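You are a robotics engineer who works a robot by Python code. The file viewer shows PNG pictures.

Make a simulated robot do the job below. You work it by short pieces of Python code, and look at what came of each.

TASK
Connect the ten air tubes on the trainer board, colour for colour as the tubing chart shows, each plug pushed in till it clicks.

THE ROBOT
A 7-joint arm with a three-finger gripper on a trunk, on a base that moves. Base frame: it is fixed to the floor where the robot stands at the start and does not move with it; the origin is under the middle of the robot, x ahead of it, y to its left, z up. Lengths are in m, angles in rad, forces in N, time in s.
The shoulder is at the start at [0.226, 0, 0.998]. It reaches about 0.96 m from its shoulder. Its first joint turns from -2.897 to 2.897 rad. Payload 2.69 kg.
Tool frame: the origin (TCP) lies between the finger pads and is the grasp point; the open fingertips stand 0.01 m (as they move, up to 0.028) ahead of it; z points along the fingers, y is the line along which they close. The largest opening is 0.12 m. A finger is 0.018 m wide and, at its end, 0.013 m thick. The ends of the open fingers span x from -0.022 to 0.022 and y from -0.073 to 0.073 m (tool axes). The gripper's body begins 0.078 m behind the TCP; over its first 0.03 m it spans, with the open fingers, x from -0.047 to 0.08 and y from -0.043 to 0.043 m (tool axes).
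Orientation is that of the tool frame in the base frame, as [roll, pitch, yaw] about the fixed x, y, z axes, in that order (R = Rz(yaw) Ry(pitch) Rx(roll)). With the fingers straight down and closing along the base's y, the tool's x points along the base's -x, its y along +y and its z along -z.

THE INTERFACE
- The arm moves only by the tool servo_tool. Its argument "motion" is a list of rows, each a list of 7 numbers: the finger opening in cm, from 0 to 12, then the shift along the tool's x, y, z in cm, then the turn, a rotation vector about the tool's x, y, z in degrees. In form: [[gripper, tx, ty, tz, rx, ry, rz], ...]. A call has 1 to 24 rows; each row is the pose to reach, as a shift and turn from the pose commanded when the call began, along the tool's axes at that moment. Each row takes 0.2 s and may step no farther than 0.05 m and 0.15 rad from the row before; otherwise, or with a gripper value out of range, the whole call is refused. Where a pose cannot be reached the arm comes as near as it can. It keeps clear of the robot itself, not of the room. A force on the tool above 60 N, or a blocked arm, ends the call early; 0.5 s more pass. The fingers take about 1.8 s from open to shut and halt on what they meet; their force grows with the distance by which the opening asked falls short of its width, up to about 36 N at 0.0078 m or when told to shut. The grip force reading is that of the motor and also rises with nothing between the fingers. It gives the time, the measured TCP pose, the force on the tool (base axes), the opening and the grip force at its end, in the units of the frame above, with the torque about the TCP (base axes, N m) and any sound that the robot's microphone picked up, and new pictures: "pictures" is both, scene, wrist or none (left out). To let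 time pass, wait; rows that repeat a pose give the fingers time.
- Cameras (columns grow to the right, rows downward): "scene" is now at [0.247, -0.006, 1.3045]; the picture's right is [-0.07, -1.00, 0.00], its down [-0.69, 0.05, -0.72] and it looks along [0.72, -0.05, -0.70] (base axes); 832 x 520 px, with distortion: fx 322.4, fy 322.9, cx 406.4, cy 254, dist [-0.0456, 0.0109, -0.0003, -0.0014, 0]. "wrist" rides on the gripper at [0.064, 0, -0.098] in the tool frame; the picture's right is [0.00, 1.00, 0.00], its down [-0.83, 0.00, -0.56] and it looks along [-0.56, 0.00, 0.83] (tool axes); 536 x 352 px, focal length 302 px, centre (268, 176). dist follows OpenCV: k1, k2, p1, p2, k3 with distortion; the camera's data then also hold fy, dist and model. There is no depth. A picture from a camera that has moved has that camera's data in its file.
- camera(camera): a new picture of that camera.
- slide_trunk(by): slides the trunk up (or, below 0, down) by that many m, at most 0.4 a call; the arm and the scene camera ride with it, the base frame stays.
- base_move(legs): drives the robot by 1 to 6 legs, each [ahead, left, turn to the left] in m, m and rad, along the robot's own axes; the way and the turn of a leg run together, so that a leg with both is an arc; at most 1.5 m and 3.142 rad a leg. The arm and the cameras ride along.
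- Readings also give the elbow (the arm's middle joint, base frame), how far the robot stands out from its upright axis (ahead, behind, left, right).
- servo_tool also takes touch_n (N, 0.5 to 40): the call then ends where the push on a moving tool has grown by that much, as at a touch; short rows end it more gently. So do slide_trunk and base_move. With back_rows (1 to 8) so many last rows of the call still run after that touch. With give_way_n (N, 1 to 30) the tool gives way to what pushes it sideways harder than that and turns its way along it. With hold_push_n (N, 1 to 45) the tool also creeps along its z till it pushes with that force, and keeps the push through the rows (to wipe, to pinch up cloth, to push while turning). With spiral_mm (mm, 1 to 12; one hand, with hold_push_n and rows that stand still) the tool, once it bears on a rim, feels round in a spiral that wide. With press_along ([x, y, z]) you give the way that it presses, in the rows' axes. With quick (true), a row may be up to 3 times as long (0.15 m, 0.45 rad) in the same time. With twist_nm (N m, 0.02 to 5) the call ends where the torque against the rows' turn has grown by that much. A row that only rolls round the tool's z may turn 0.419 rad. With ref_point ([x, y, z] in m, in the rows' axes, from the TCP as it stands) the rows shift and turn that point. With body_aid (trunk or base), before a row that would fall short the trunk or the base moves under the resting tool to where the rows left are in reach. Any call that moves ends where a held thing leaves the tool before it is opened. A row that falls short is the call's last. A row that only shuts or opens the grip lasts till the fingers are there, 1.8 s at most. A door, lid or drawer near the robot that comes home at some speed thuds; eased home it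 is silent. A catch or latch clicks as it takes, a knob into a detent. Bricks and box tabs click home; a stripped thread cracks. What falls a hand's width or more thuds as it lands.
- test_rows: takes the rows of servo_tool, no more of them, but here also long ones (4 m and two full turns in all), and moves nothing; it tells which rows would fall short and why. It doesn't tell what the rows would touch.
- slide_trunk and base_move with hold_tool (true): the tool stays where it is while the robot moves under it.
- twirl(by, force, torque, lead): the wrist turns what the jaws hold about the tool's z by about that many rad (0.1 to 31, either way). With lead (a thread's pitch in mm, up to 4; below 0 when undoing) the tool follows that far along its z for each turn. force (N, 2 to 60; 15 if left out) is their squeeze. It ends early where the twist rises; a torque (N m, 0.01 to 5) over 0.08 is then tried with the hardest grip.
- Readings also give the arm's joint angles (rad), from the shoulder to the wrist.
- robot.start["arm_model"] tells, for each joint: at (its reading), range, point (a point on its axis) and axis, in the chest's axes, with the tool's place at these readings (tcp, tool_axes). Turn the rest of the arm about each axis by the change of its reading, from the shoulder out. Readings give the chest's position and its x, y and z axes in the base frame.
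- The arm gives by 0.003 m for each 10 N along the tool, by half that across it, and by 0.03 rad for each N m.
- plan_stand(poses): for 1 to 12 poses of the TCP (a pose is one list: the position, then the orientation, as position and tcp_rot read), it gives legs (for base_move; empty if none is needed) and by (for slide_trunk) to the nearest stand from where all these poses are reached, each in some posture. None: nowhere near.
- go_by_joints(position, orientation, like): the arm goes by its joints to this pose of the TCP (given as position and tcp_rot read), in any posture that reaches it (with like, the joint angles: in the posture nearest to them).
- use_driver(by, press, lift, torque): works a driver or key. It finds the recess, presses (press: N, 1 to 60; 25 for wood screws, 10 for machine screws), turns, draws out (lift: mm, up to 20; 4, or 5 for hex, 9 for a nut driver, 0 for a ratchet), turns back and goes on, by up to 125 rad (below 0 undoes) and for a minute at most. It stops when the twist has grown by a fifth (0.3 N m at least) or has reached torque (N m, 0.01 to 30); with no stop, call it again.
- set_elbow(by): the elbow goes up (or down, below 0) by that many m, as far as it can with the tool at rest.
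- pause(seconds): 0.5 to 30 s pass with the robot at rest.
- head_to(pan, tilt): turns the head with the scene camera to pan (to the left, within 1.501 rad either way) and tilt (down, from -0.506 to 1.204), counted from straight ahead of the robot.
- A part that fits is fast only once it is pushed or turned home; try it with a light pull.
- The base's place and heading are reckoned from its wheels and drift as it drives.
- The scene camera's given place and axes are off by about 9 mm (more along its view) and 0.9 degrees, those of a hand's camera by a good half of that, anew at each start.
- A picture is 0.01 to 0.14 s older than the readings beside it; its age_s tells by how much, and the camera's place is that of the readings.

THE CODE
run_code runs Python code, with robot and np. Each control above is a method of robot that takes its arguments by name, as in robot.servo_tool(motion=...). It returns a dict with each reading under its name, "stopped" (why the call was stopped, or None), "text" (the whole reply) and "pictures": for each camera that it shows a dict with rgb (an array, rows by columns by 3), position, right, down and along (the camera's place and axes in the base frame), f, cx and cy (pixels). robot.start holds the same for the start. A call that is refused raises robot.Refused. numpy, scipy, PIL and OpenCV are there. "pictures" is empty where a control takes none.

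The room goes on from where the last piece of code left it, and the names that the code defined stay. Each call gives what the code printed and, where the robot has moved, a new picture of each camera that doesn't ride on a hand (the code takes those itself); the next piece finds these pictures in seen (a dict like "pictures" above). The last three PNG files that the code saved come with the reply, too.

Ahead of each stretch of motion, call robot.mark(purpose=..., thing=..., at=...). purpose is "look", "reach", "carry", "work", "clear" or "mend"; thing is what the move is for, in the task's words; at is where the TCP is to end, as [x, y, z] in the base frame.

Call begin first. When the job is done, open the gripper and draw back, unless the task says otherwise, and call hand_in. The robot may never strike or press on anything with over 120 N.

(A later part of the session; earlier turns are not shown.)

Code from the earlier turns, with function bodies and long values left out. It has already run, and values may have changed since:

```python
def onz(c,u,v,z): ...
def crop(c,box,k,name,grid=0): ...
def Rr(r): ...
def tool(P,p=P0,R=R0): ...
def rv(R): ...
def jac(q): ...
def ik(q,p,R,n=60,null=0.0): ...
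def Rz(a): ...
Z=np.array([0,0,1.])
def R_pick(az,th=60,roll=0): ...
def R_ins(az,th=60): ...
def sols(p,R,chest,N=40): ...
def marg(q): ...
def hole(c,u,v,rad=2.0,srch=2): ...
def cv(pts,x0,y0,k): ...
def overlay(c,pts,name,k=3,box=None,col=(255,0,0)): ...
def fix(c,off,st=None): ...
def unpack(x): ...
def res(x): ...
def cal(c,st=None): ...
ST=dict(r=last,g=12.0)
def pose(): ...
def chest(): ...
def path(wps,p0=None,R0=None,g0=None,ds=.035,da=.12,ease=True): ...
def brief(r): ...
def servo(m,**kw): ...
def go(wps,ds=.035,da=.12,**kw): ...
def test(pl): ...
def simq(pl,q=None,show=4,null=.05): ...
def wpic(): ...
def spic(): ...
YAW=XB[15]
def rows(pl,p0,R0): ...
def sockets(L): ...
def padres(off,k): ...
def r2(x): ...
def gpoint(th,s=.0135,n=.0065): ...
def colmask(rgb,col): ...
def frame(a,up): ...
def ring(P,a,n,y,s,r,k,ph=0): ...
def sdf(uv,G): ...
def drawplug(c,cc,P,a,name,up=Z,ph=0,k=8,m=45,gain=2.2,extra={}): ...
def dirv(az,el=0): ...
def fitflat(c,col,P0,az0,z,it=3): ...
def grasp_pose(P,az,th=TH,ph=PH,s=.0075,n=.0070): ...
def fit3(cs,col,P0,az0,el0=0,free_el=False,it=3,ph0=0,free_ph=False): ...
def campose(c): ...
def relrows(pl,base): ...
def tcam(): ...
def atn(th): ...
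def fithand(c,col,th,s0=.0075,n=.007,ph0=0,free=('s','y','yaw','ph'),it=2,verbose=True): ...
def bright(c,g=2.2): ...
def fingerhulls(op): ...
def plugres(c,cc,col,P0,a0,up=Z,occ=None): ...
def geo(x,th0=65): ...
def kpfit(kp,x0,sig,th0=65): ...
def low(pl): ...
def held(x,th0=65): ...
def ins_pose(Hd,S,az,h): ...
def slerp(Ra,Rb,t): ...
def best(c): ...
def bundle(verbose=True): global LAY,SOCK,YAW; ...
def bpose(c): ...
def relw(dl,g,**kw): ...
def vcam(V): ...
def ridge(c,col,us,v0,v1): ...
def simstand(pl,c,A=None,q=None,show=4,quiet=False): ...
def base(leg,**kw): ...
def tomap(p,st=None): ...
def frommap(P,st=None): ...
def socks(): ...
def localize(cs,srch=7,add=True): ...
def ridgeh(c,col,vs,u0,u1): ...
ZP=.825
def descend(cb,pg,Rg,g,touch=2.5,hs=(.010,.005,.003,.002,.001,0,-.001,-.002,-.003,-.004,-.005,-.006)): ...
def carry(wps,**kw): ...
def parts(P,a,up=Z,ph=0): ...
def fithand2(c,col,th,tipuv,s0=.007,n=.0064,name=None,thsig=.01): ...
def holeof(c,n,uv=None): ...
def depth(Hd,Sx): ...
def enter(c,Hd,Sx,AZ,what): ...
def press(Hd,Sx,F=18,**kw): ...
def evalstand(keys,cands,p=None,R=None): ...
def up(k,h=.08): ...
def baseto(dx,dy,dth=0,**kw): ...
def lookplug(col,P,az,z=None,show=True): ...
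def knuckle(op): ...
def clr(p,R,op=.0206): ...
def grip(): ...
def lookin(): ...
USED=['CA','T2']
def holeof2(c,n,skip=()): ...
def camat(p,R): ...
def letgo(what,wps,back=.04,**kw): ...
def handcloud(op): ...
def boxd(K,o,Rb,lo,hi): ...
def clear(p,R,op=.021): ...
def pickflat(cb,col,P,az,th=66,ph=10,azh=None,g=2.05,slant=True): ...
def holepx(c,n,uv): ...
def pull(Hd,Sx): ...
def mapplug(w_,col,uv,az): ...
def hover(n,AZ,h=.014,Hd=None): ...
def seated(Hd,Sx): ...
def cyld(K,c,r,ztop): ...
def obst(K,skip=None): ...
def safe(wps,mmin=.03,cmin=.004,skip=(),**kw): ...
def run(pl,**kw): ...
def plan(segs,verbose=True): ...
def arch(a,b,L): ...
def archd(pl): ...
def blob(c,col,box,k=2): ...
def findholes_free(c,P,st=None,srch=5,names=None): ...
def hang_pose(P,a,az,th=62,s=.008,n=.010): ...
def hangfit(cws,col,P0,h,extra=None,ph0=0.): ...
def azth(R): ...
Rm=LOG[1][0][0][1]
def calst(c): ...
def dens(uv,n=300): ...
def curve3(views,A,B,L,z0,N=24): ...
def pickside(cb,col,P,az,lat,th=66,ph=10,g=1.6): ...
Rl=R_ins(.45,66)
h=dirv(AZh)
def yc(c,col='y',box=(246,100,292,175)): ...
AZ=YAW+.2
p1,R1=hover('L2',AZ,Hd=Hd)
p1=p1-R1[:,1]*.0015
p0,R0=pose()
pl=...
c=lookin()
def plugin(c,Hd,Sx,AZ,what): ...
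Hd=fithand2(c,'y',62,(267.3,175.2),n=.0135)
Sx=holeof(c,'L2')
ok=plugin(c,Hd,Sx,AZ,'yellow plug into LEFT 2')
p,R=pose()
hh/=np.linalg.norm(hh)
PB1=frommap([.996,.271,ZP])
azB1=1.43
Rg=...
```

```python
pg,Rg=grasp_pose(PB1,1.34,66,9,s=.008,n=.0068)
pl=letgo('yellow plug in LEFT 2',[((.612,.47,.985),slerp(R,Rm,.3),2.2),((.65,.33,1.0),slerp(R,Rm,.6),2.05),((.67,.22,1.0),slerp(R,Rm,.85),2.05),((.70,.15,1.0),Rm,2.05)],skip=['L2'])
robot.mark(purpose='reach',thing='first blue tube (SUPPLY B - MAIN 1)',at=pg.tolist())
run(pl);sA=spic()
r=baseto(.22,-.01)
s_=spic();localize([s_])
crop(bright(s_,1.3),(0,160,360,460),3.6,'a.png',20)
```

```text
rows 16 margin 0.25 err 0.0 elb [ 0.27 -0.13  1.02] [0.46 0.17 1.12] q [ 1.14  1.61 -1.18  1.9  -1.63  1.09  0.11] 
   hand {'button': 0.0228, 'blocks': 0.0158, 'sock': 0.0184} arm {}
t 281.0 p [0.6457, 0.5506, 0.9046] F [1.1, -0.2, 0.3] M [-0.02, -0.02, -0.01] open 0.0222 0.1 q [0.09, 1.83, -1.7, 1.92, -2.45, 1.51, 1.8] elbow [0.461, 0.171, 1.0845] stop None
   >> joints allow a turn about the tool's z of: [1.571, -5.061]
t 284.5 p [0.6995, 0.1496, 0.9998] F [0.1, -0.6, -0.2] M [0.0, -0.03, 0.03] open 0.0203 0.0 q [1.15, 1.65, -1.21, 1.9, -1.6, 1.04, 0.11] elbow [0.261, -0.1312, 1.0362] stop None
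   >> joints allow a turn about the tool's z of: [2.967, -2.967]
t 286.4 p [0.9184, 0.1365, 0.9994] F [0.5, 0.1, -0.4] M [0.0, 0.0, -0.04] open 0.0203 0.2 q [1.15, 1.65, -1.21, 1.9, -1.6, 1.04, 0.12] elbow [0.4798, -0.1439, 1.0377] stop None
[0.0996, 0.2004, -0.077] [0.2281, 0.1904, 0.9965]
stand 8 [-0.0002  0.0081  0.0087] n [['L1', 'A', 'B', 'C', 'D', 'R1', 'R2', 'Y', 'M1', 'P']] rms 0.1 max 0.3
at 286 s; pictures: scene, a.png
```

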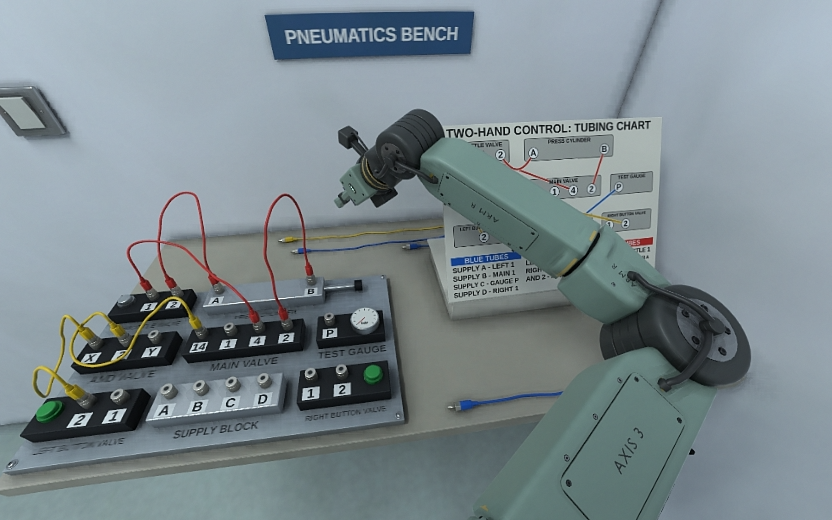

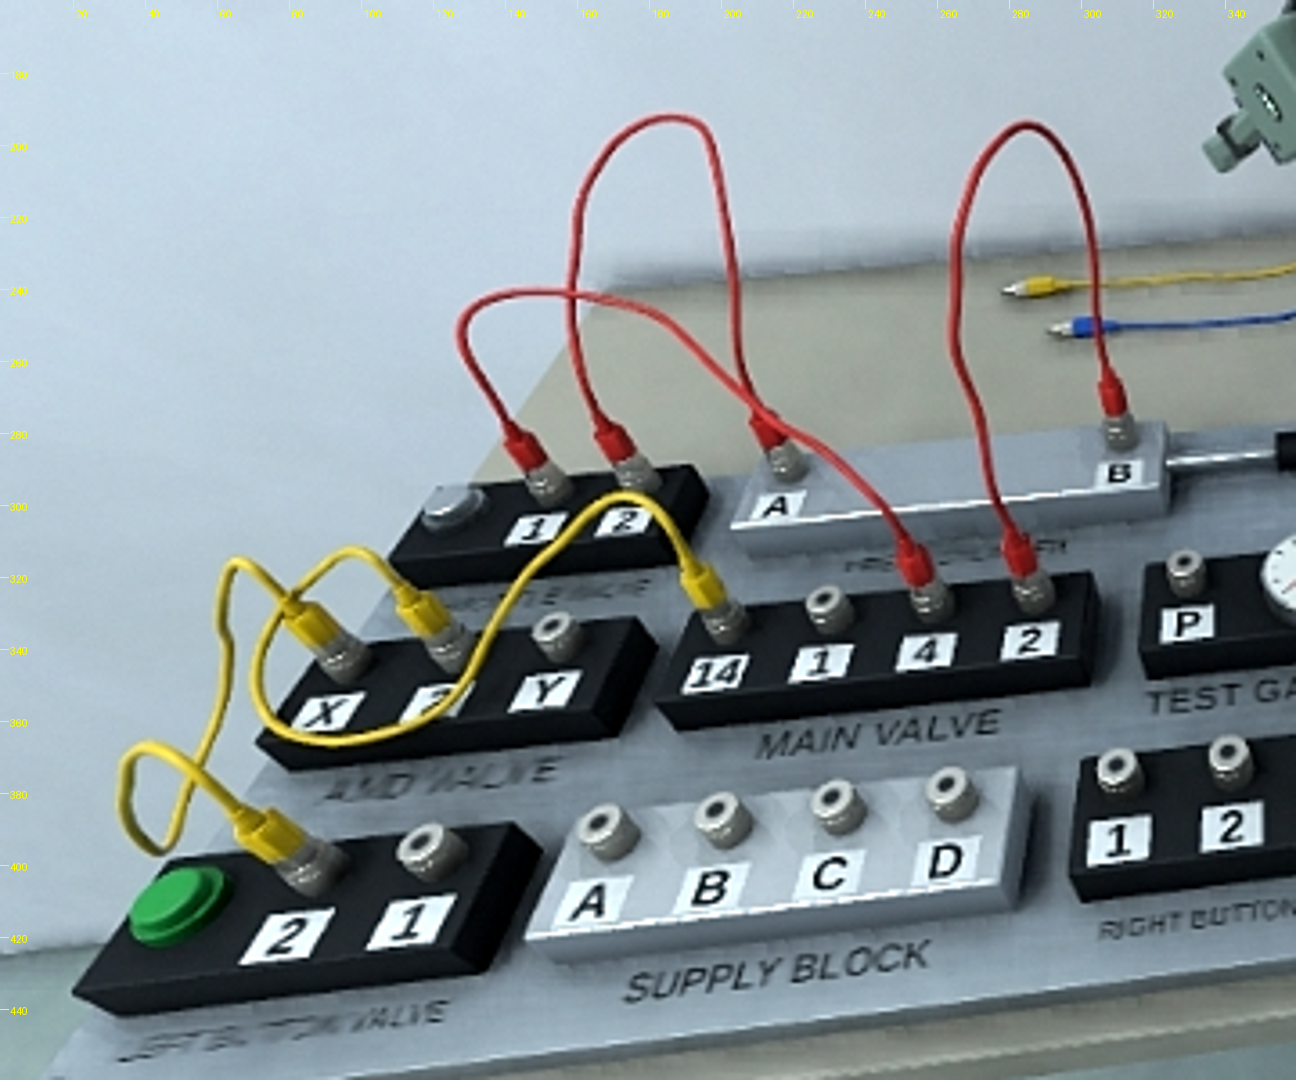

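```python
cs=cal(s_);print(onz(cs,303.8,249.8,ZP),frommap([.996,.271,ZP]))
PB1=frommap([.996,.271,ZP]);azB1=1.42
pg,Rg=grasp_pose(PB1,1.33,66,9,s=.008,n=.0068)
pl=safe([((.97,.17,1.0),slerp(Rm,Rg,.4),2.05),((.985,.225,.97),slerp(Rm,Rg,.8),2.05),(pg+Z*.06,Rg,2.05),(pg+Z*.022,Rg,2.05)],da=.135)
print(archd(pl));test(pl)
robot.mark(purpose='reach',thing='first blue tube (SUPPLY B - MAIN 1)',at=pg.tolist())
run(pl);cb,P,az=lookplug('b',PB1,azB1)
```

```text
[0.9958 0.2568 0.825 ] [0.9954 0.2603 0.825 ]
rows 24 margin 0.31 err 0.0 elb [ 0.49 -0.14  1.03] [0.67 0.07 1.1 ] q [ 0.37  1.65 -1.43  0.82 -1.18  1.6   2.26] 
   hand {'wall': 0.0167, 'table': 0.0229} arm {'chart': 0.052}
{'T2-CA': 0.169, 'T1-M4': 0.204, 'CB-M2': 0.066, 'A2-M14': 0.249}
every row is in reach
t 291.7 p [1.0016, 0.2603, 0.8743] F [0.0, 0.3, -0.1] M [-0.01, -0.03, 0.01] open 0.0203 0.1 q [0.37, 1.68, -1.49, 0.81, -1.12, 1.58, 2.25] elbow [0.6681, 0.0589, 1.0404] stop None
   >> joints allow a turn about the tool's z of: [0.698, -5.236]
plug [0.9942 0.2529 0.825 ] 1.447 e 0.071
at 292 s; pictures: scene, a.png, b.png
```

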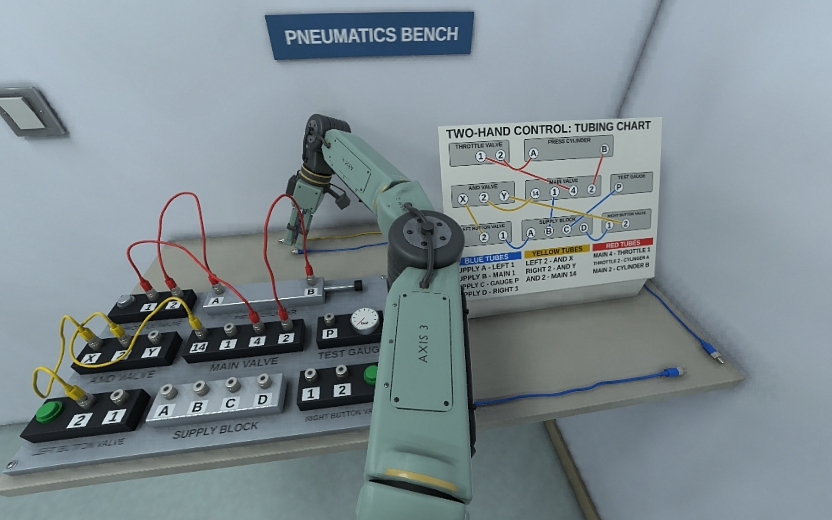

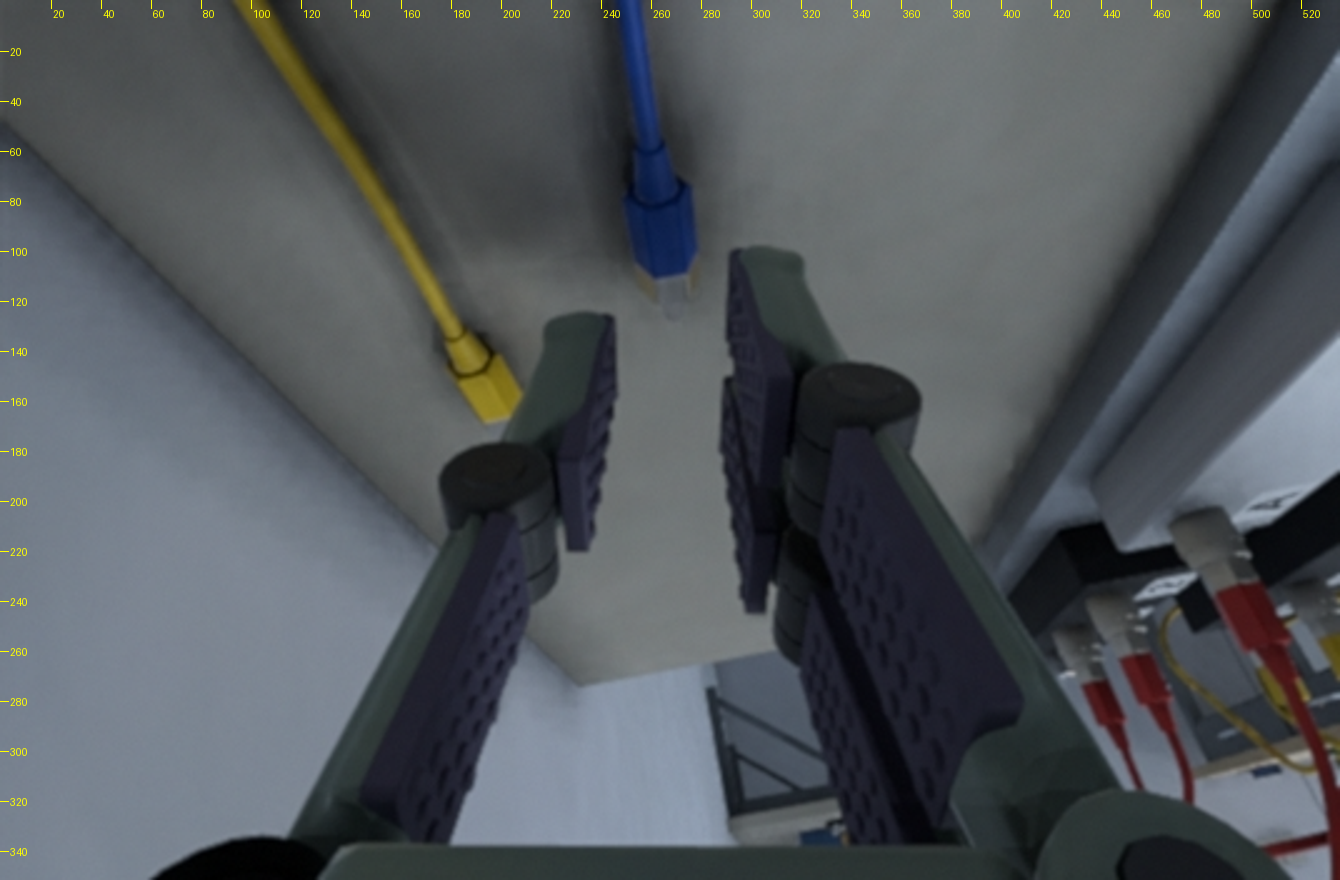

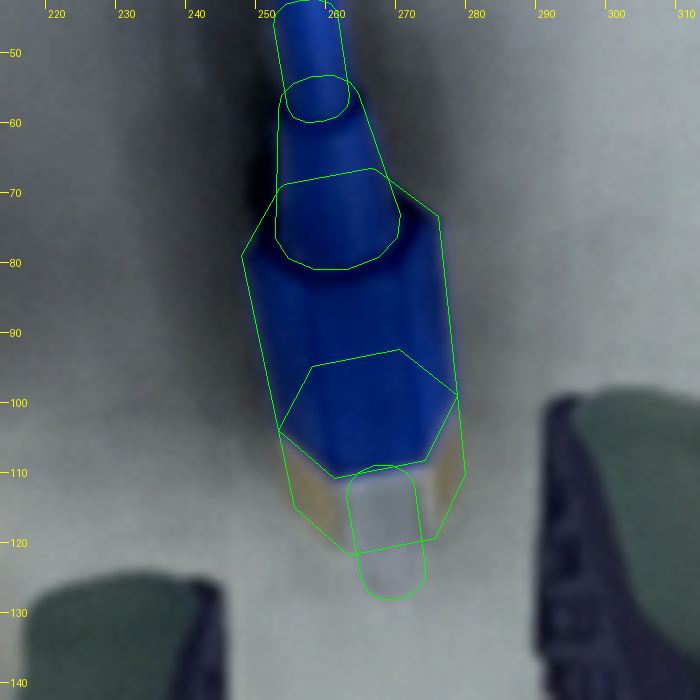

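```python
pg,Rg=grasp_pose(P+.005*dirv(az),1.35,66,9,s=.013,n=.0068);print(clear(pg,Rg)['wall'])
robot.mark(purpose='reach',thing='first blue tube (SUPPLY B - MAIN 1)',at=pg.tolist())
c=pickflat(cb,'b',P,az,ph=9,azh=1.35,slant=False)
```

```text
0.0155
t 294.4 p [0.9962, 0.2522, 0.8512] F [0.3, 0.7, 0.9] M [0.01, 0.02, -0.03] open 0.0203 0.1 q [0.4, 1.65, -1.5, 0.85, -1.13, 1.55, 2.23] elbow [0.6644, 0.0492, 1.0282] stop stopped in row 10: the force on the tool changed by as much as was asked; the commanded pose now lies on the row's line, as far along as the tool got
   >> joints allow a turn about the tool's z of: [0.873, -5.236]
   >> stopped in row 10: the force on the tool changed by as much as was asked; the commanded pose now lies on the row's line, as far along as the tool got
touch dz -0.0012
{'s': 8.118, 'y': -0.3, 'yaw': 5.481, 'ph': -20.556, 'n': 6.6, 'th': 66.005, 'e': 0.12}
t 295.4 p [0.9973, 0.2531, 0.853] F [0.0, 0.0, 1.6] M [0.01, -0.01, -0.01] open 0.0133 35.6 q [0.4, 1.65, -1.5, 0.84, -1.13, 1.55, 2.23] elbow [0.6639, 0.0528, 1.0295] stop None
   >> mean force: [-0.21, 0.0, 1.29]
   >> joints allow a turn about the tool's z of: [0.873, -5.236]
at 295 s; pictures: scene, c.png
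```

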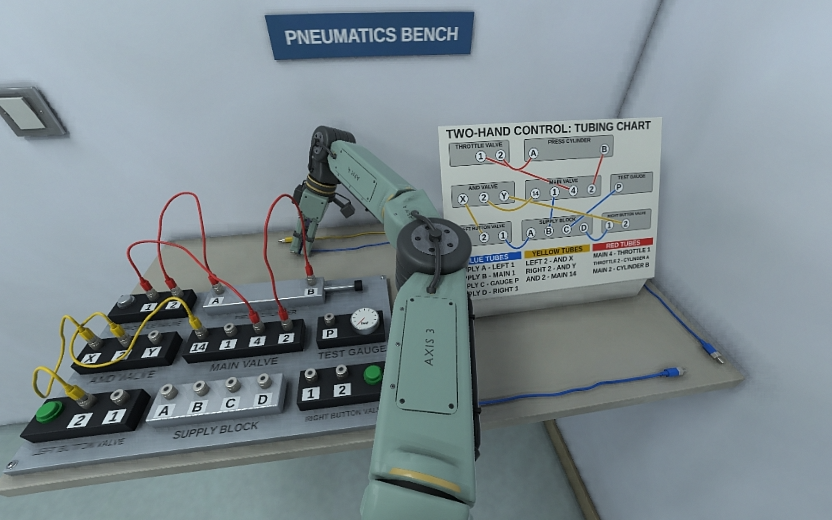

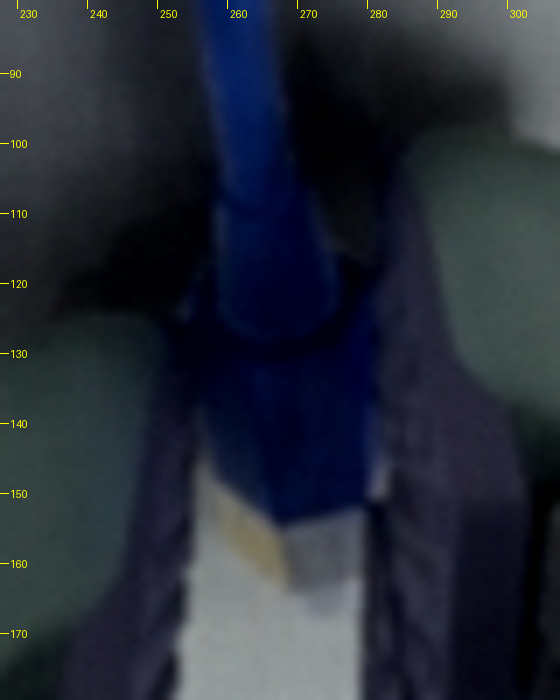

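```python
p,R=pose()
pl=safe([(p+Z*.05-[.003,0,0],R,0),((.985,.235,1.03),slerp(R,Rl,.22),0),((.97,.19,1.13),slerp(R,Rl,.55),0),((.91,.12,1.19),slerp(R,Rl,.88),0),((.84,.09,1.21),Rl,0)],cmin=-.002,da=.135)
print(archd(pl));test(pl)
robot.mark(purpose='carry',thing='first blue tube, to MAIN 1',at=hover('M1',YAW+.2)[0].tolist())
run(pl);s_=spic();crop(bright(s_,1.3),(220,60,520,330),4,'a.png',20)
```

```text
rows 23 margin 0.15 err 0.0 elb [ 0.45 -0.15  1.04] [0.66 0.06 1.16] q [ 1.21  1.62 -0.71  1.88 -1.49  1.25  0.25] 
   hand {'wall': 0.0179, 'table': 0.0184} arm {'chart': 0.045}
{'T2-CA': 0.168, 'T1-M4': 0.206, 'CB-M2': 0.109, 'A2-M14': 0.247}
every row is in reach
t 300.5 p [0.8391, 0.0891, 1.2085] F [-0.6, 0.1, 0.4] M [0.0, 0.02, 0.02] open 0.0127 35.7 q [1.22, 1.62, -0.72, 1.89, -1.48, 1.23, 0.25] elbow [0.4464, -0.1588, 1.0447] stop None
   >> joints allow a turn about the tool's z of: [2.793, -3.142]
at 300 s; pictures: scene, a.png
```

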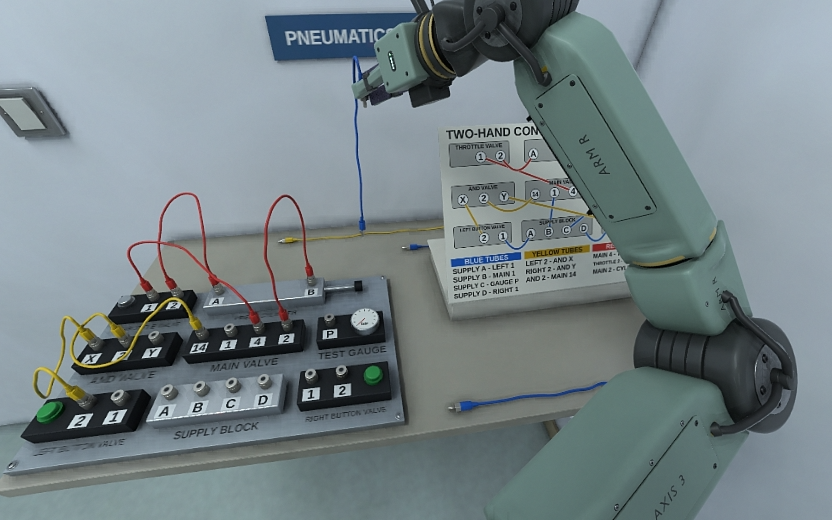

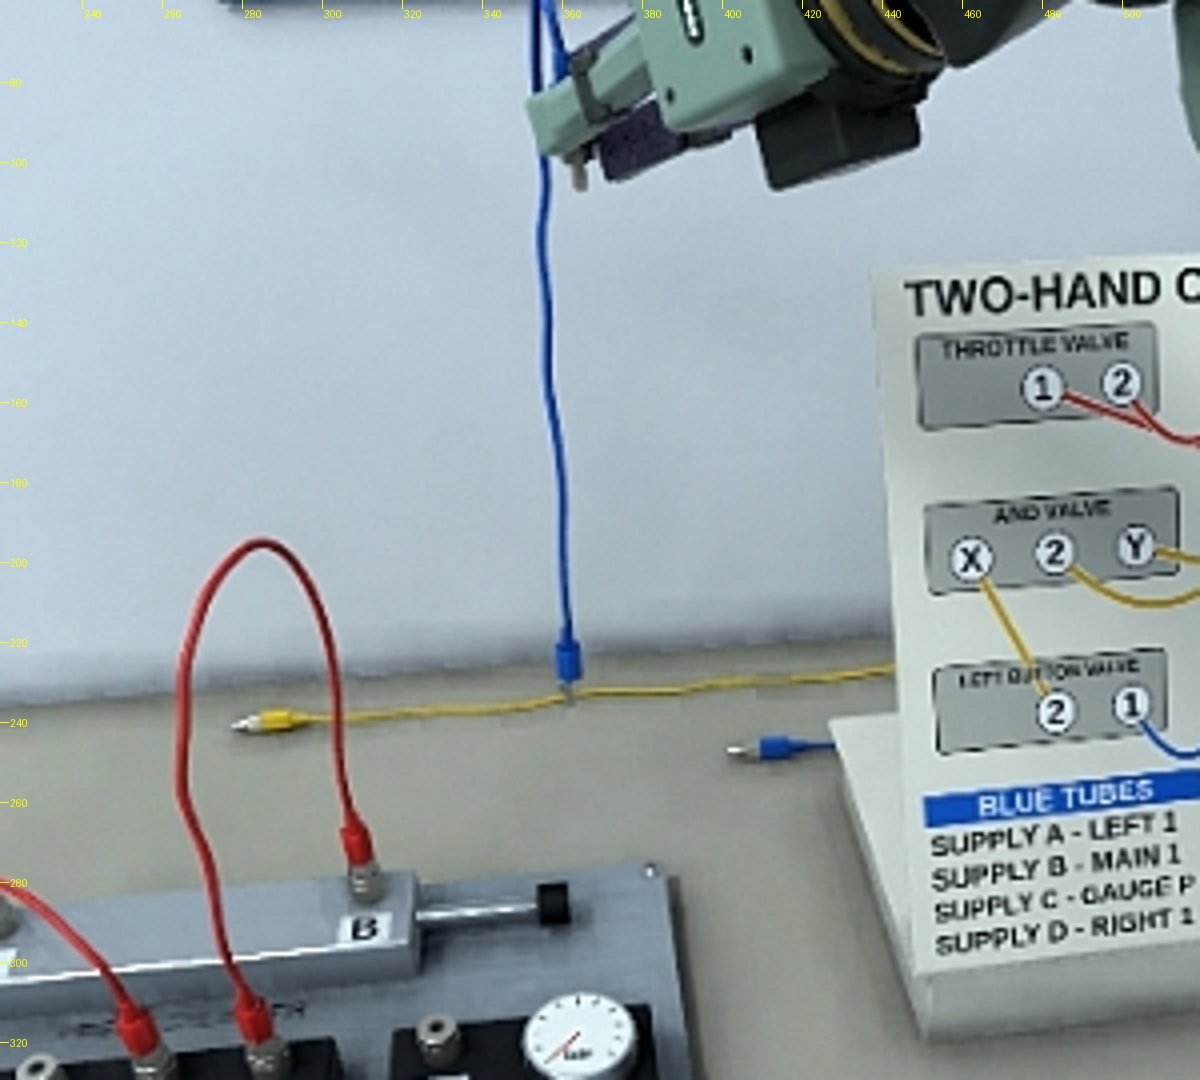

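```python
p,R=pose();S=socks()
def chain(dx,dy):
    print('== base',dx,dy)
    AZ=YAW+.2;p1,R1=hover('M1',AZ)
    ph_,Rh=hang_pose(frommap([.548,.43,.745]),-Z,.15,n=.012);pB,RB=hover('B',YAW+.15)
    pB3,RB3=grasp_pose(frommap([.5567,.0198,ZP]),1.484,66,10,s=.008,n=.0068);pP,RP=hover('P',YAW+.3);pC,RC_=hover('C',YAW+.2)
    plan([('base',dx,dy),('arm',[((.50,.2,1.2),R),((.47,.36,1.13),R1),((.50,.40,1.04),R1),((.58,.39,.99),R1),(p1-dirv(AZ)*.04+Z*.015,R1),(p1,R1),(p1-Z*.024,R1)]),
      ('arm',[(p1-dirv(AZ)*.04,R1),((.58,.37,.96),R1),((.48,.40,.87),Rh),(ph_-dirv(.15)*.04+Z*.02,Rh),(ph_,Rh)]),
      ('arm',[(ph_+[-.04,0,.07],Rh),((.5,.41,.92),RB),(pB+[-.03,0,.08],RB),(pB,RB),(pB-Z*.024,RB)]),
      ('arm',[(pB+[-.04,0,0],RB),((.56,.25,.99),slerp(RB,RB3,.3)),((.56,.08,.97),slerp(RB,RB3,.75)),(pB3+Z*.05,RB3),(pB3,RB3)]),
      ('arm',[(pB3+Z*.05,RB3),((.60,.08,.98),slerp(RB3,RP,.5)),(pP+[-.04,-.02,.04],RP),(pP,RP),(pP-Z*.024,RP)])])
ST['skip']=('M1','B','P')
chain(-.28,-.07);chain(-.31,-.07);chain(-.26,-.11)
```

```text
== base -0.28 -0.07
  base m 0.54 j 2 E 0 q [ 1.22  1.62 -0.72  1.89 -1.48  1.23  0.25] elb [ 0.17 -0.23  1.04] zmin 1.04 hand {} arm {}
  arm m 0.0 j 2 E 0.0 q [ 0.35  1.71 -1.68  1.76 -2.63  1.16  1.61] elb [ 0.39 -0.    1.04] zmin 1.04 hand {'blocks': 0.009, 'sock': 0.012, 'plugs': 0.013} arm {}
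  arm m 0.09 j 5 E 0.0 q [ 0.11  1.67 -2.03  2.12 -2.77  1.55  2.07] elb [0.41 0.08 1.02] zmin 1.02 hand {'blocks': 0.019, 'plugs': 0.013} arm {}
  arm m 0.13 j 5 E 0.0 q [ 0.29  1.78 -1.7   2.01 -2.6   1.45  1.82] elb [0.39 0.02 1.07] zmin 1.03 hand {'blocks': 0.009, 'sock': 0.014} arm {}
  arm m 0.25 j 6 E 0.0 q [ 1.02  1.6  -1.43  1.48 -1.1   1.65  2.14] elb [ 0.25 -0.19  1.01] zmin 1.01 hand {'blocks': 0.019, 'table': 0.001} arm {}
  arm m 0.27 j 5 E 0.0 q [ 0.84  1.52 -1.53  1.99 -2.59  0.93  1.24] elb [ 0.29 -0.15  0.98] zmin 0.98 hand {'gauge': 0.006, 'button': 0.015, 'blocks': 0.009, 'sock': 0.018} arm {}
== base -0.31 -0.07
  base m 0.54 j 2 E 0 q [ 1.22  1.62 -0.72  1.89 -1.48  1.23  0.25] elb [ 0.14 -0.23  1.04] zmin 1.04 hand {} arm {}
  arm m 0.04 j 2 E 0.0 q [ 0.32  1.69 -1.67  1.65 -2.62  1.1   1.56] elb [0.36 0.01 1.04] zmin 1.04 hand {'blocks': 0.009, 'sock': 0.012, 'plugs': 0.013} arm {}
  arm m 0.08 j 5 E 0.0 q [ 0.15  1.65 -2.01  2.05 -2.79  1.48  2.  ] elb [0.38 0.07 1.01] zmin 1.01 hand {'blocks': 0.019, 'plugs': 0.013} arm {}
  arm m 0.11 j 5 E 0.0 q [ 0.29  1.76 -1.7   1.92 -2.61  1.39  1.77] elb [0.36 0.02 1.06] zmin 1.02 hand {'blocks': 0.009, 'sock': 0.014} arm {}
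  arm m 0.23 j 6 E 0.0 q [ 0.93  1.6  -1.43  1.34 -1.12  1.68  2.1 ] elb [ 0.24 -0.17  1.01] zmin 1.01 hand {'blocks': 0.019, 'table': 0.001} arm {}
  arm m 0.29 j 6 E 0.0 q [ 0.79  1.53 -1.53  1.88 -2.57  0.88  1.2 ] elb [ 0.28 -0.14  0.98] zmin 0.98 hand {'gauge': 0.006, 'button': 0.015, 'blocks': 0.009, 'sock': 0.018} arm {}
== base -0.26 -0.11
  base m 0.54 j 2 E 0 q [ 1.22  1.62 -0.72  1.89 -1.48  1.23  0.25] elb [ 0.19 -0.27  1.04] zmin 1.04 hand {} arm {}
  arm m 0.0 j 2 E 0.0002 q [ 0.26  1.73 -1.7   1.75 -2.61  1.23  1.67] elb [ 0.42 -0.01  1.05] zmin 1.05 hand {'blocks': 0.009, 'sock': 0.012, 'plugs': 0.013} arm {}
  arm m 0.16 j 5 E 0.0 q [-0.02  1.69 -2.04  2.07 -2.7   1.59  2.12] elb [0.43 0.09 1.02] zmin 1.02 hand {'blocks': 0.019, 'plugs': 0.013} arm {}
  arm m 0.19 j 2 E 0.0 q [ 0.18  1.81 -1.72  1.98 -2.57  1.51  1.88] elb [0.42 0.02 1.08] zmin 1.03 hand {'blocks': 0.009, 'sock': 0.014} arm {}
  arm m 0.25 j 6 E 0.0 q [ 1.03  1.59 -1.42  1.62 -1.1   1.6   2.26] elb [ 0.26 -0.23  1.01] zmin 1.01 hand {'blocks': 0.019, 'table': 0.001} arm {}
  arm m 0.23 j 5 E 0.0 q [ 0.78  1.57 -1.56  2.04 -2.64  1.02  1.36] elb [ 0.33 -0.17  1.  ] zmin 1.0 hand {'gauge': 0.006, 'button': 0.015, 'blocks': 0.009, 'sock': 0.018} arm {}
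at 300 s; pictures: none, as the robot has not moved
```

```python
robot.mark(purpose='carry',thing='first blue tube, to MAIN 1',at=hover('M1',YAW+.2)[0].tolist())
r=baseto(-.28,-.08)
s_=spic();localize([s_]);c=wpic();crop(c,(0,0,536,352),2.5,'a.png',20);crop(bright(c,1.5),(238,90,298,200),10,'b.png',10)
```

```text
t 302.7 p [0.5555, 0.0083, 1.2101] F [0.0, 0.0, -0.5] M [-0.01, 0.02, 0.0] open 0.0127 35.8 q [1.22, 1.62, -0.72, 1.88, -1.48, 1.23, 0.25] elbow [0.1633, -0.2365, 1.0447] stop None
[-0.182, 0.1194, -0.069] [-0.0549, 0.1084, 0.9977]
stand 9 [0.0017 0.0094 0.0088] n [['A', 'B', 'C', 'D']] rms 0.05 max 0.1
at 303 s; pictures: scene, a.png, b.png
```

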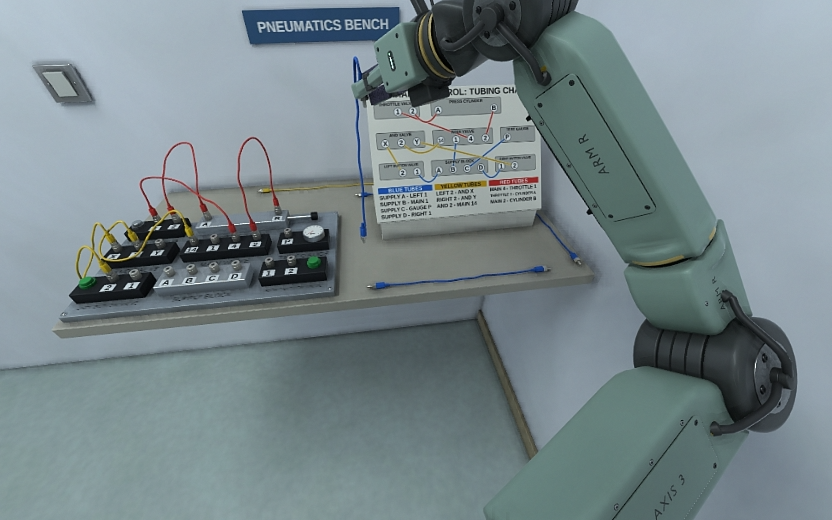

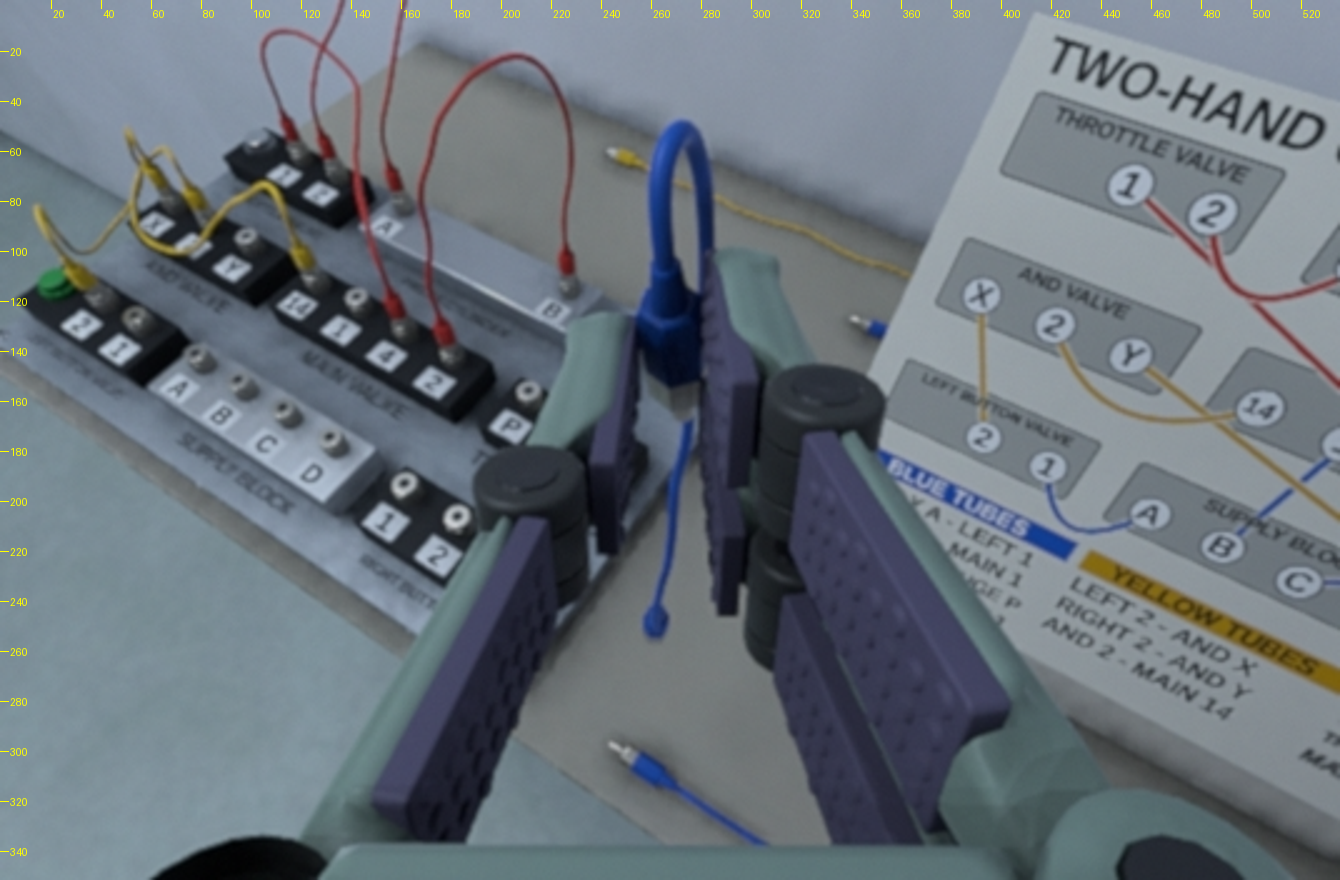

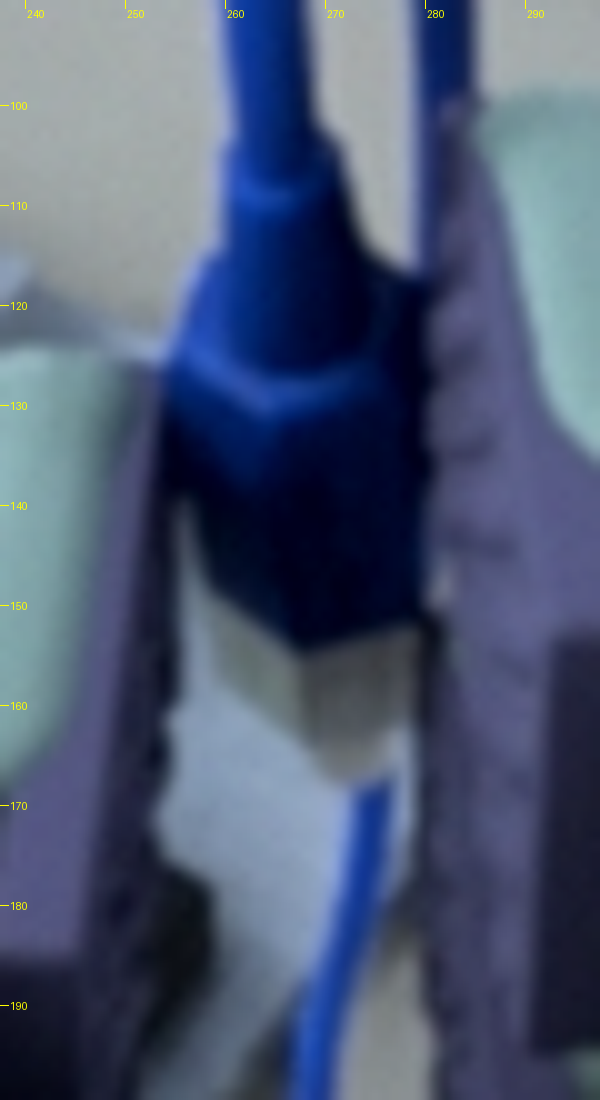

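```python
Hd=fithand2(c,'b',66,(272.3,168),n=.0064)
p,R=pose();AZ=YAW;p1,R1=hover('M1',AZ,Hd=Hd);p1=p1-R1[:,1]*.0005;ST['skip']=('M1',)
for a1,t1,a2,t2 in [(.2,56,-.2,56),(.1,60,-.3,60),(.2,50,-.1,52)]:
    w=[((.49,.14,1.19),R_ins(a1,t1)),((.47,.26,1.10),R_ins(a2,t2)),((.52,.30,1.03),R_ins(-.25,60)),((.60,.33,.995),slerp(R_ins(-.25,60),R1,.6)),(p1+[-.045,-.008,.022],R1),(p1,R1),(p1-Z*.024,R1)]
    plan([('arm',w[:3]),('arm',w[3:])])
for AZh in (-.1,-.3):
    ph_,Rh=hang_pose(np.array([.54,.31,.75]),-Z,AZh,n=.012)
    plan([('arm',w),('arm',[(p1-dirv(AZ)*.04,R1),((.57,.385,.96),R1),((.48,.37,.87),Rh),(ph_-dirv(AZh)*.04+Z*.02,Rh),(ph_,Rh)])])
```

```text
{'s': 8.27, 'y': -0.13, 'yaw': 4.95, 'ph': -14.43, 'n': 6.4, 'th': 65.17} tipres [0.1 0.1]
  arm m 0.0 j 2 E 0.0002 q [ 0.4   2.09 -1.39  2.16 -2.02  1.81  1.89] elb [ 0.34 -0.01  1.18] zmin 1.06 hand {} arm {}
  arm m 0.1 j 2 E 0.0 q [ 0.19  1.77 -1.75  1.64 -2.55  1.34  1.77] elb [0.4  0.04 1.06] zmin 1.06 hand {'blocks': 0.009, 'sock': 0.018, 'plugs': 0.014} arm {}
  arm m 0.0 j 2 E 0.0002 q [ 0.4   2.07 -1.38  2.16 -2.03  1.83  1.88] elb [ 0.34 -0.01  1.18] zmin 1.06 hand {} arm {}
  arm m 0.11 j 2 E 0.0 q [ 0.19  1.77 -1.74  1.64 -2.55  1.34  1.77] elb [0.4  0.04 1.06] zmin 1.06 hand {'blocks': 0.009, 'sock': 0.018, 'plugs': 0.014} arm {}
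  arm m 0.0 j 2 E 0.0002 q [ 0.41  2.11 -1.4   2.16 -2.01  1.8   1.9 ] elb [ 0.33 -0.01  1.19] zmin 1.06 hand {} arm {}
  arm m 0.09 j 2 E 0.0 q [ 0.19  1.77 -1.75  1.64 -2.55  1.34  1.77] elb [0.4  0.04 1.06] zmin 1.06 hand {'blocks': 0.009, 'sock': 0.018, 'plugs': 0.014} arm {}
  arm m 0.0 j 2 E 0.0002 q [ 0.19  1.78 -1.75  1.64 -2.54  1.34  1.77] elb [0.4  0.04 1.07] zmin 1.06 hand {'blocks': 0.009, 'sock': 0.018, 'plugs': 0.014} arm {}
  arm m 0.14 j 6 E 0.0 q [ 0.2   1.76 -2.09  2.24 -2.65  1.7   2.27] elb [0.4  0.04 1.05] zmin 1.05 hand {'blocks': 0.019, 'plugs': 0.017} arm {}
  arm m 0.0 j 2 E 0.0002 q [ 0.19  1.78 -1.75  1.64 -2.54  1.34  1.77] elb [0.4  0.04 1.07] zmin 1.06 hand {'blocks': 0.009, 'sock': 0.018, 'plugs': 0.014} arm {}
  arm m 0.02 j 6 E 0.0 q [ 0.06  1.78 -2.09  2.12 -2.45  1.8   2.4 ] elb [0.4  0.08 1.05] zmin 1.05 hand {'blocks': 0.019, 'plugs': 0.017} arm {}
at 303 s; pictures: none, as the robot has not moved
```

```python
w=[((.49,.14,1.19),R_ins(.1,58),0),((.475,.26,1.10),R_ins(-.3,58),0),((.52,.30,1.03),R_ins(-.28,60),0),((.60,.33,.995),slerp(R_ins(-.28,60),R1,.6),0),(p1+[-.045,-.008,.022],R1,0),(p1,R1,0)]
pl=safe(w,mmin=-.001,skip=['M1'],ds=.033);print(archd(pl));r=test(pl)
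robot.mark(purpose='carry',thing='first blue tube, to MAIN 1',at=p1.tolist())
if 'every row is in reach' in r['text']:
    run(pl);c=lookin();s_=spic();crop(bright(s_,1.3),(80,170,340,430),4,'c.png',20)
```

```text
rows 22 margin 0.0 err 0.0002 elb [ 0.15 -0.24  1.05] [0.39 0.04 1.22] q [ 0.19  1.8  -1.71  1.64 -2.51  1.35  1.73] 
   hand {'blocks': 0.0331, 'sock': 0.0293, 'plugs': 0.0202} arm {}
{'T2-CA': 0.105, 'T1-M4': 0.017, 'CB-M2': 0.064, 'A2-M14': 0.024}
every row is in reach
t 311.9 p [0.7215, 0.3711, 0.9262] F [-0.4, 1.0, -1.3] M [0.0, 0.02, 0.0] open 0.0127 36.2 q [0.18, 1.84, -1.76, 1.64, -2.47, 1.32, 1.76] elbow [0.3897, 0.0485, 1.0903] stop None
   >> joints allow a turn about the tool's z of: [1.571, -4.887]
at 313 s; pictures: scene, a.png, b.png, c.png
```

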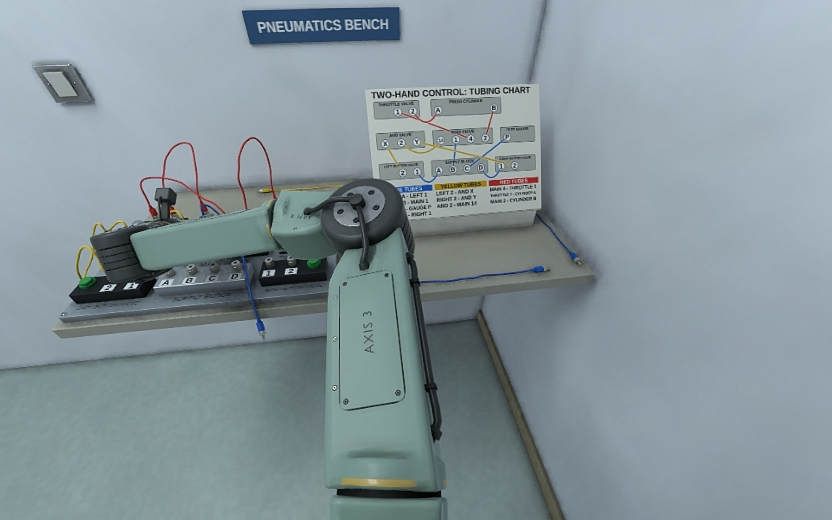

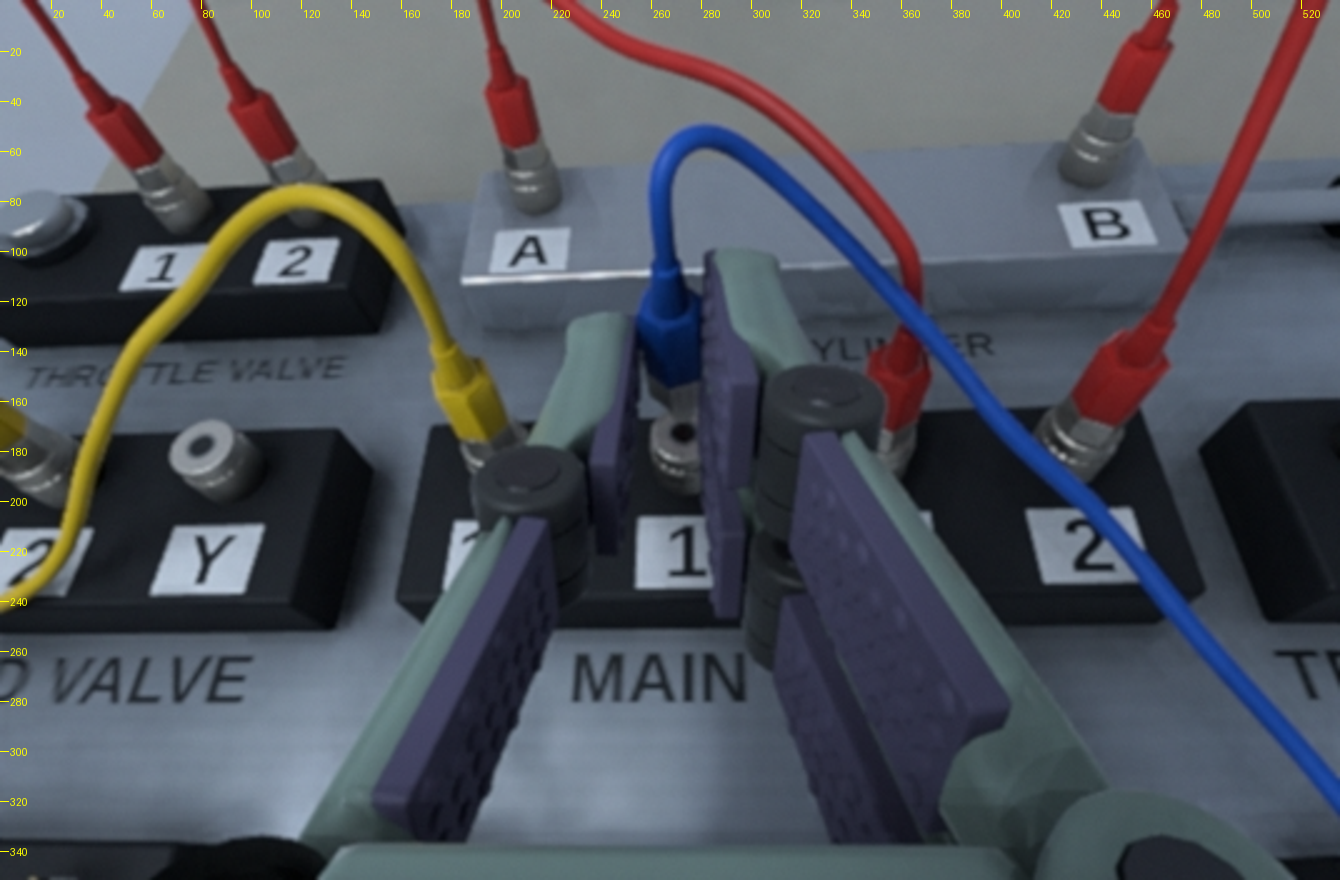

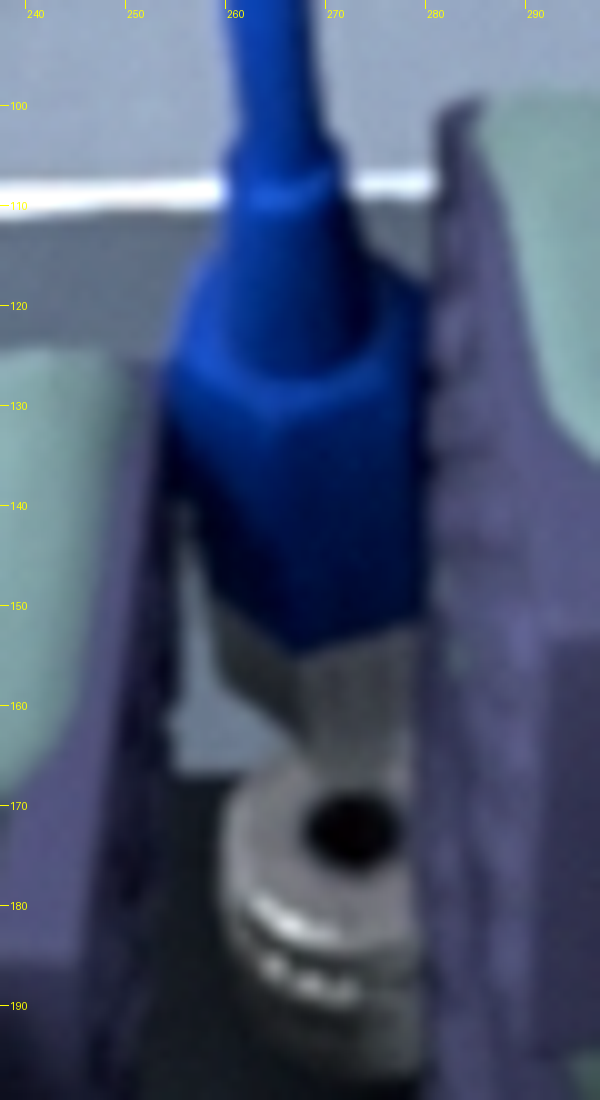

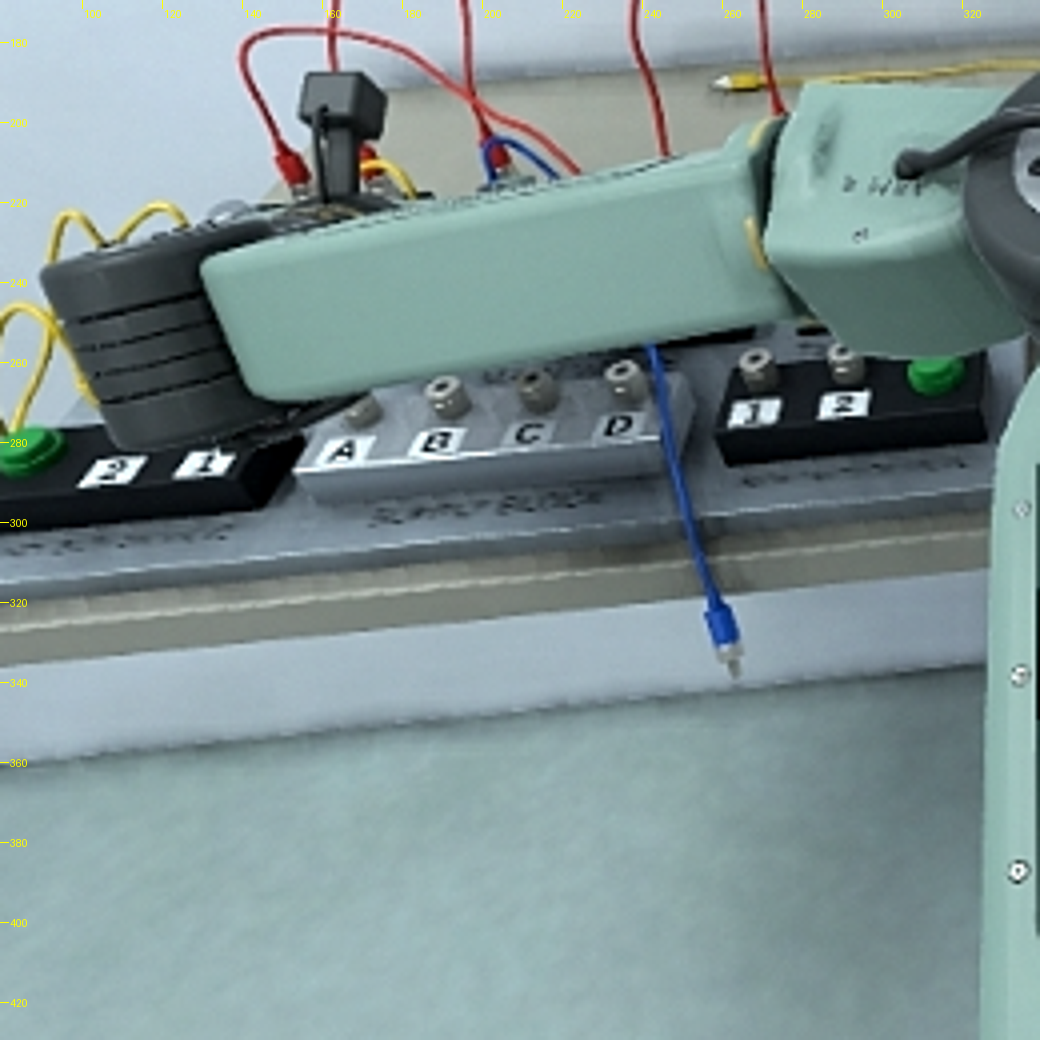

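```python
Hd=fithand2(c,'b',66,(272.3,168),n=.0064);Sx=holeof(c,'M1')
ok=plugin(c,Hd,Sx,AZ,'blue plug into MAIN 1')
print(ok and seated(Hd,Sx))
s_=spic();cs=cal(s_);crop(bright(s_,1.5),(225,295,295,355),12,'a.png',10)
```

```text
{'s': 8.2, 'y': -0.09, 'yaw': 4.87, 'ph': -13.56, 'n': 6.4, 'th': 65.24} tipres [0.1 0.1]
hole [272.9 172.8] map [272.5 175. ] d [ 0.0016 -0.0004  0.    ]
t 315.6 p [0.7239, 0.3714, 0.9083] F [-1.5, 0.0, 0.7] M [0.0, 0.04, 0.0] open 0.0127 36.0 q [0.18, 1.81, -1.78, 1.64, -2.52, 1.31, 1.8] elbow [0.3918, 0.0457, 1.0747] stop stopped in row 13: the force on the tool changed by as much as was asked; the commanded pose now lies on the row's line, as far along as the tool got
   >> joints allow a turn about the tool's z of: [1.571, -5.061]
   >> stopped in row 13: the force on the tool changed by as much as was asked; the commanded pose now lies on the row's line, as far along as the tool got
tip [ 0.001   0.0003 -0.0059]
t 316.8 p [0.7225, 0.3706, 0.9019] F [-1.6, -0.4, 11.9] M [-0.06, -0.24, 0.0] open 0.0127 35.8 q [0.18, 1.79, -1.79, 1.64, -2.56, 1.32, 1.81] elbow [0.3978, 0.0477, 1.0693] stop None
   >> mean force: [-2.18, 0.04, 9.18]
   >> joints allow a turn about the tool's z of: [1.571, -5.061]
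   >> heard: snap
tip [ 0.0001 -0.0005 -0.0119]
t 317.7 p [0.7237, 0.3707, 0.9025] F [-1.8, 2.1, -2.9] M [-0.01, 0.15, -0.02] open 0.0127 35.7 q [0.18, 1.8, -1.78, 1.63, -2.52, 1.31, 1.79] elbow [0.3957, 0.0429, 1.0715] stop None
   >> mean force: [-1.99, 0.58, -3.02]
   >> joints allow a turn about the tool's z of: [1.571, -5.061]
tip [ 0.0005 -0.0005 -0.0119]
seat -0.0119 pull -3.02
True
at 318 s; pictures: scene, c.png, a.png
```

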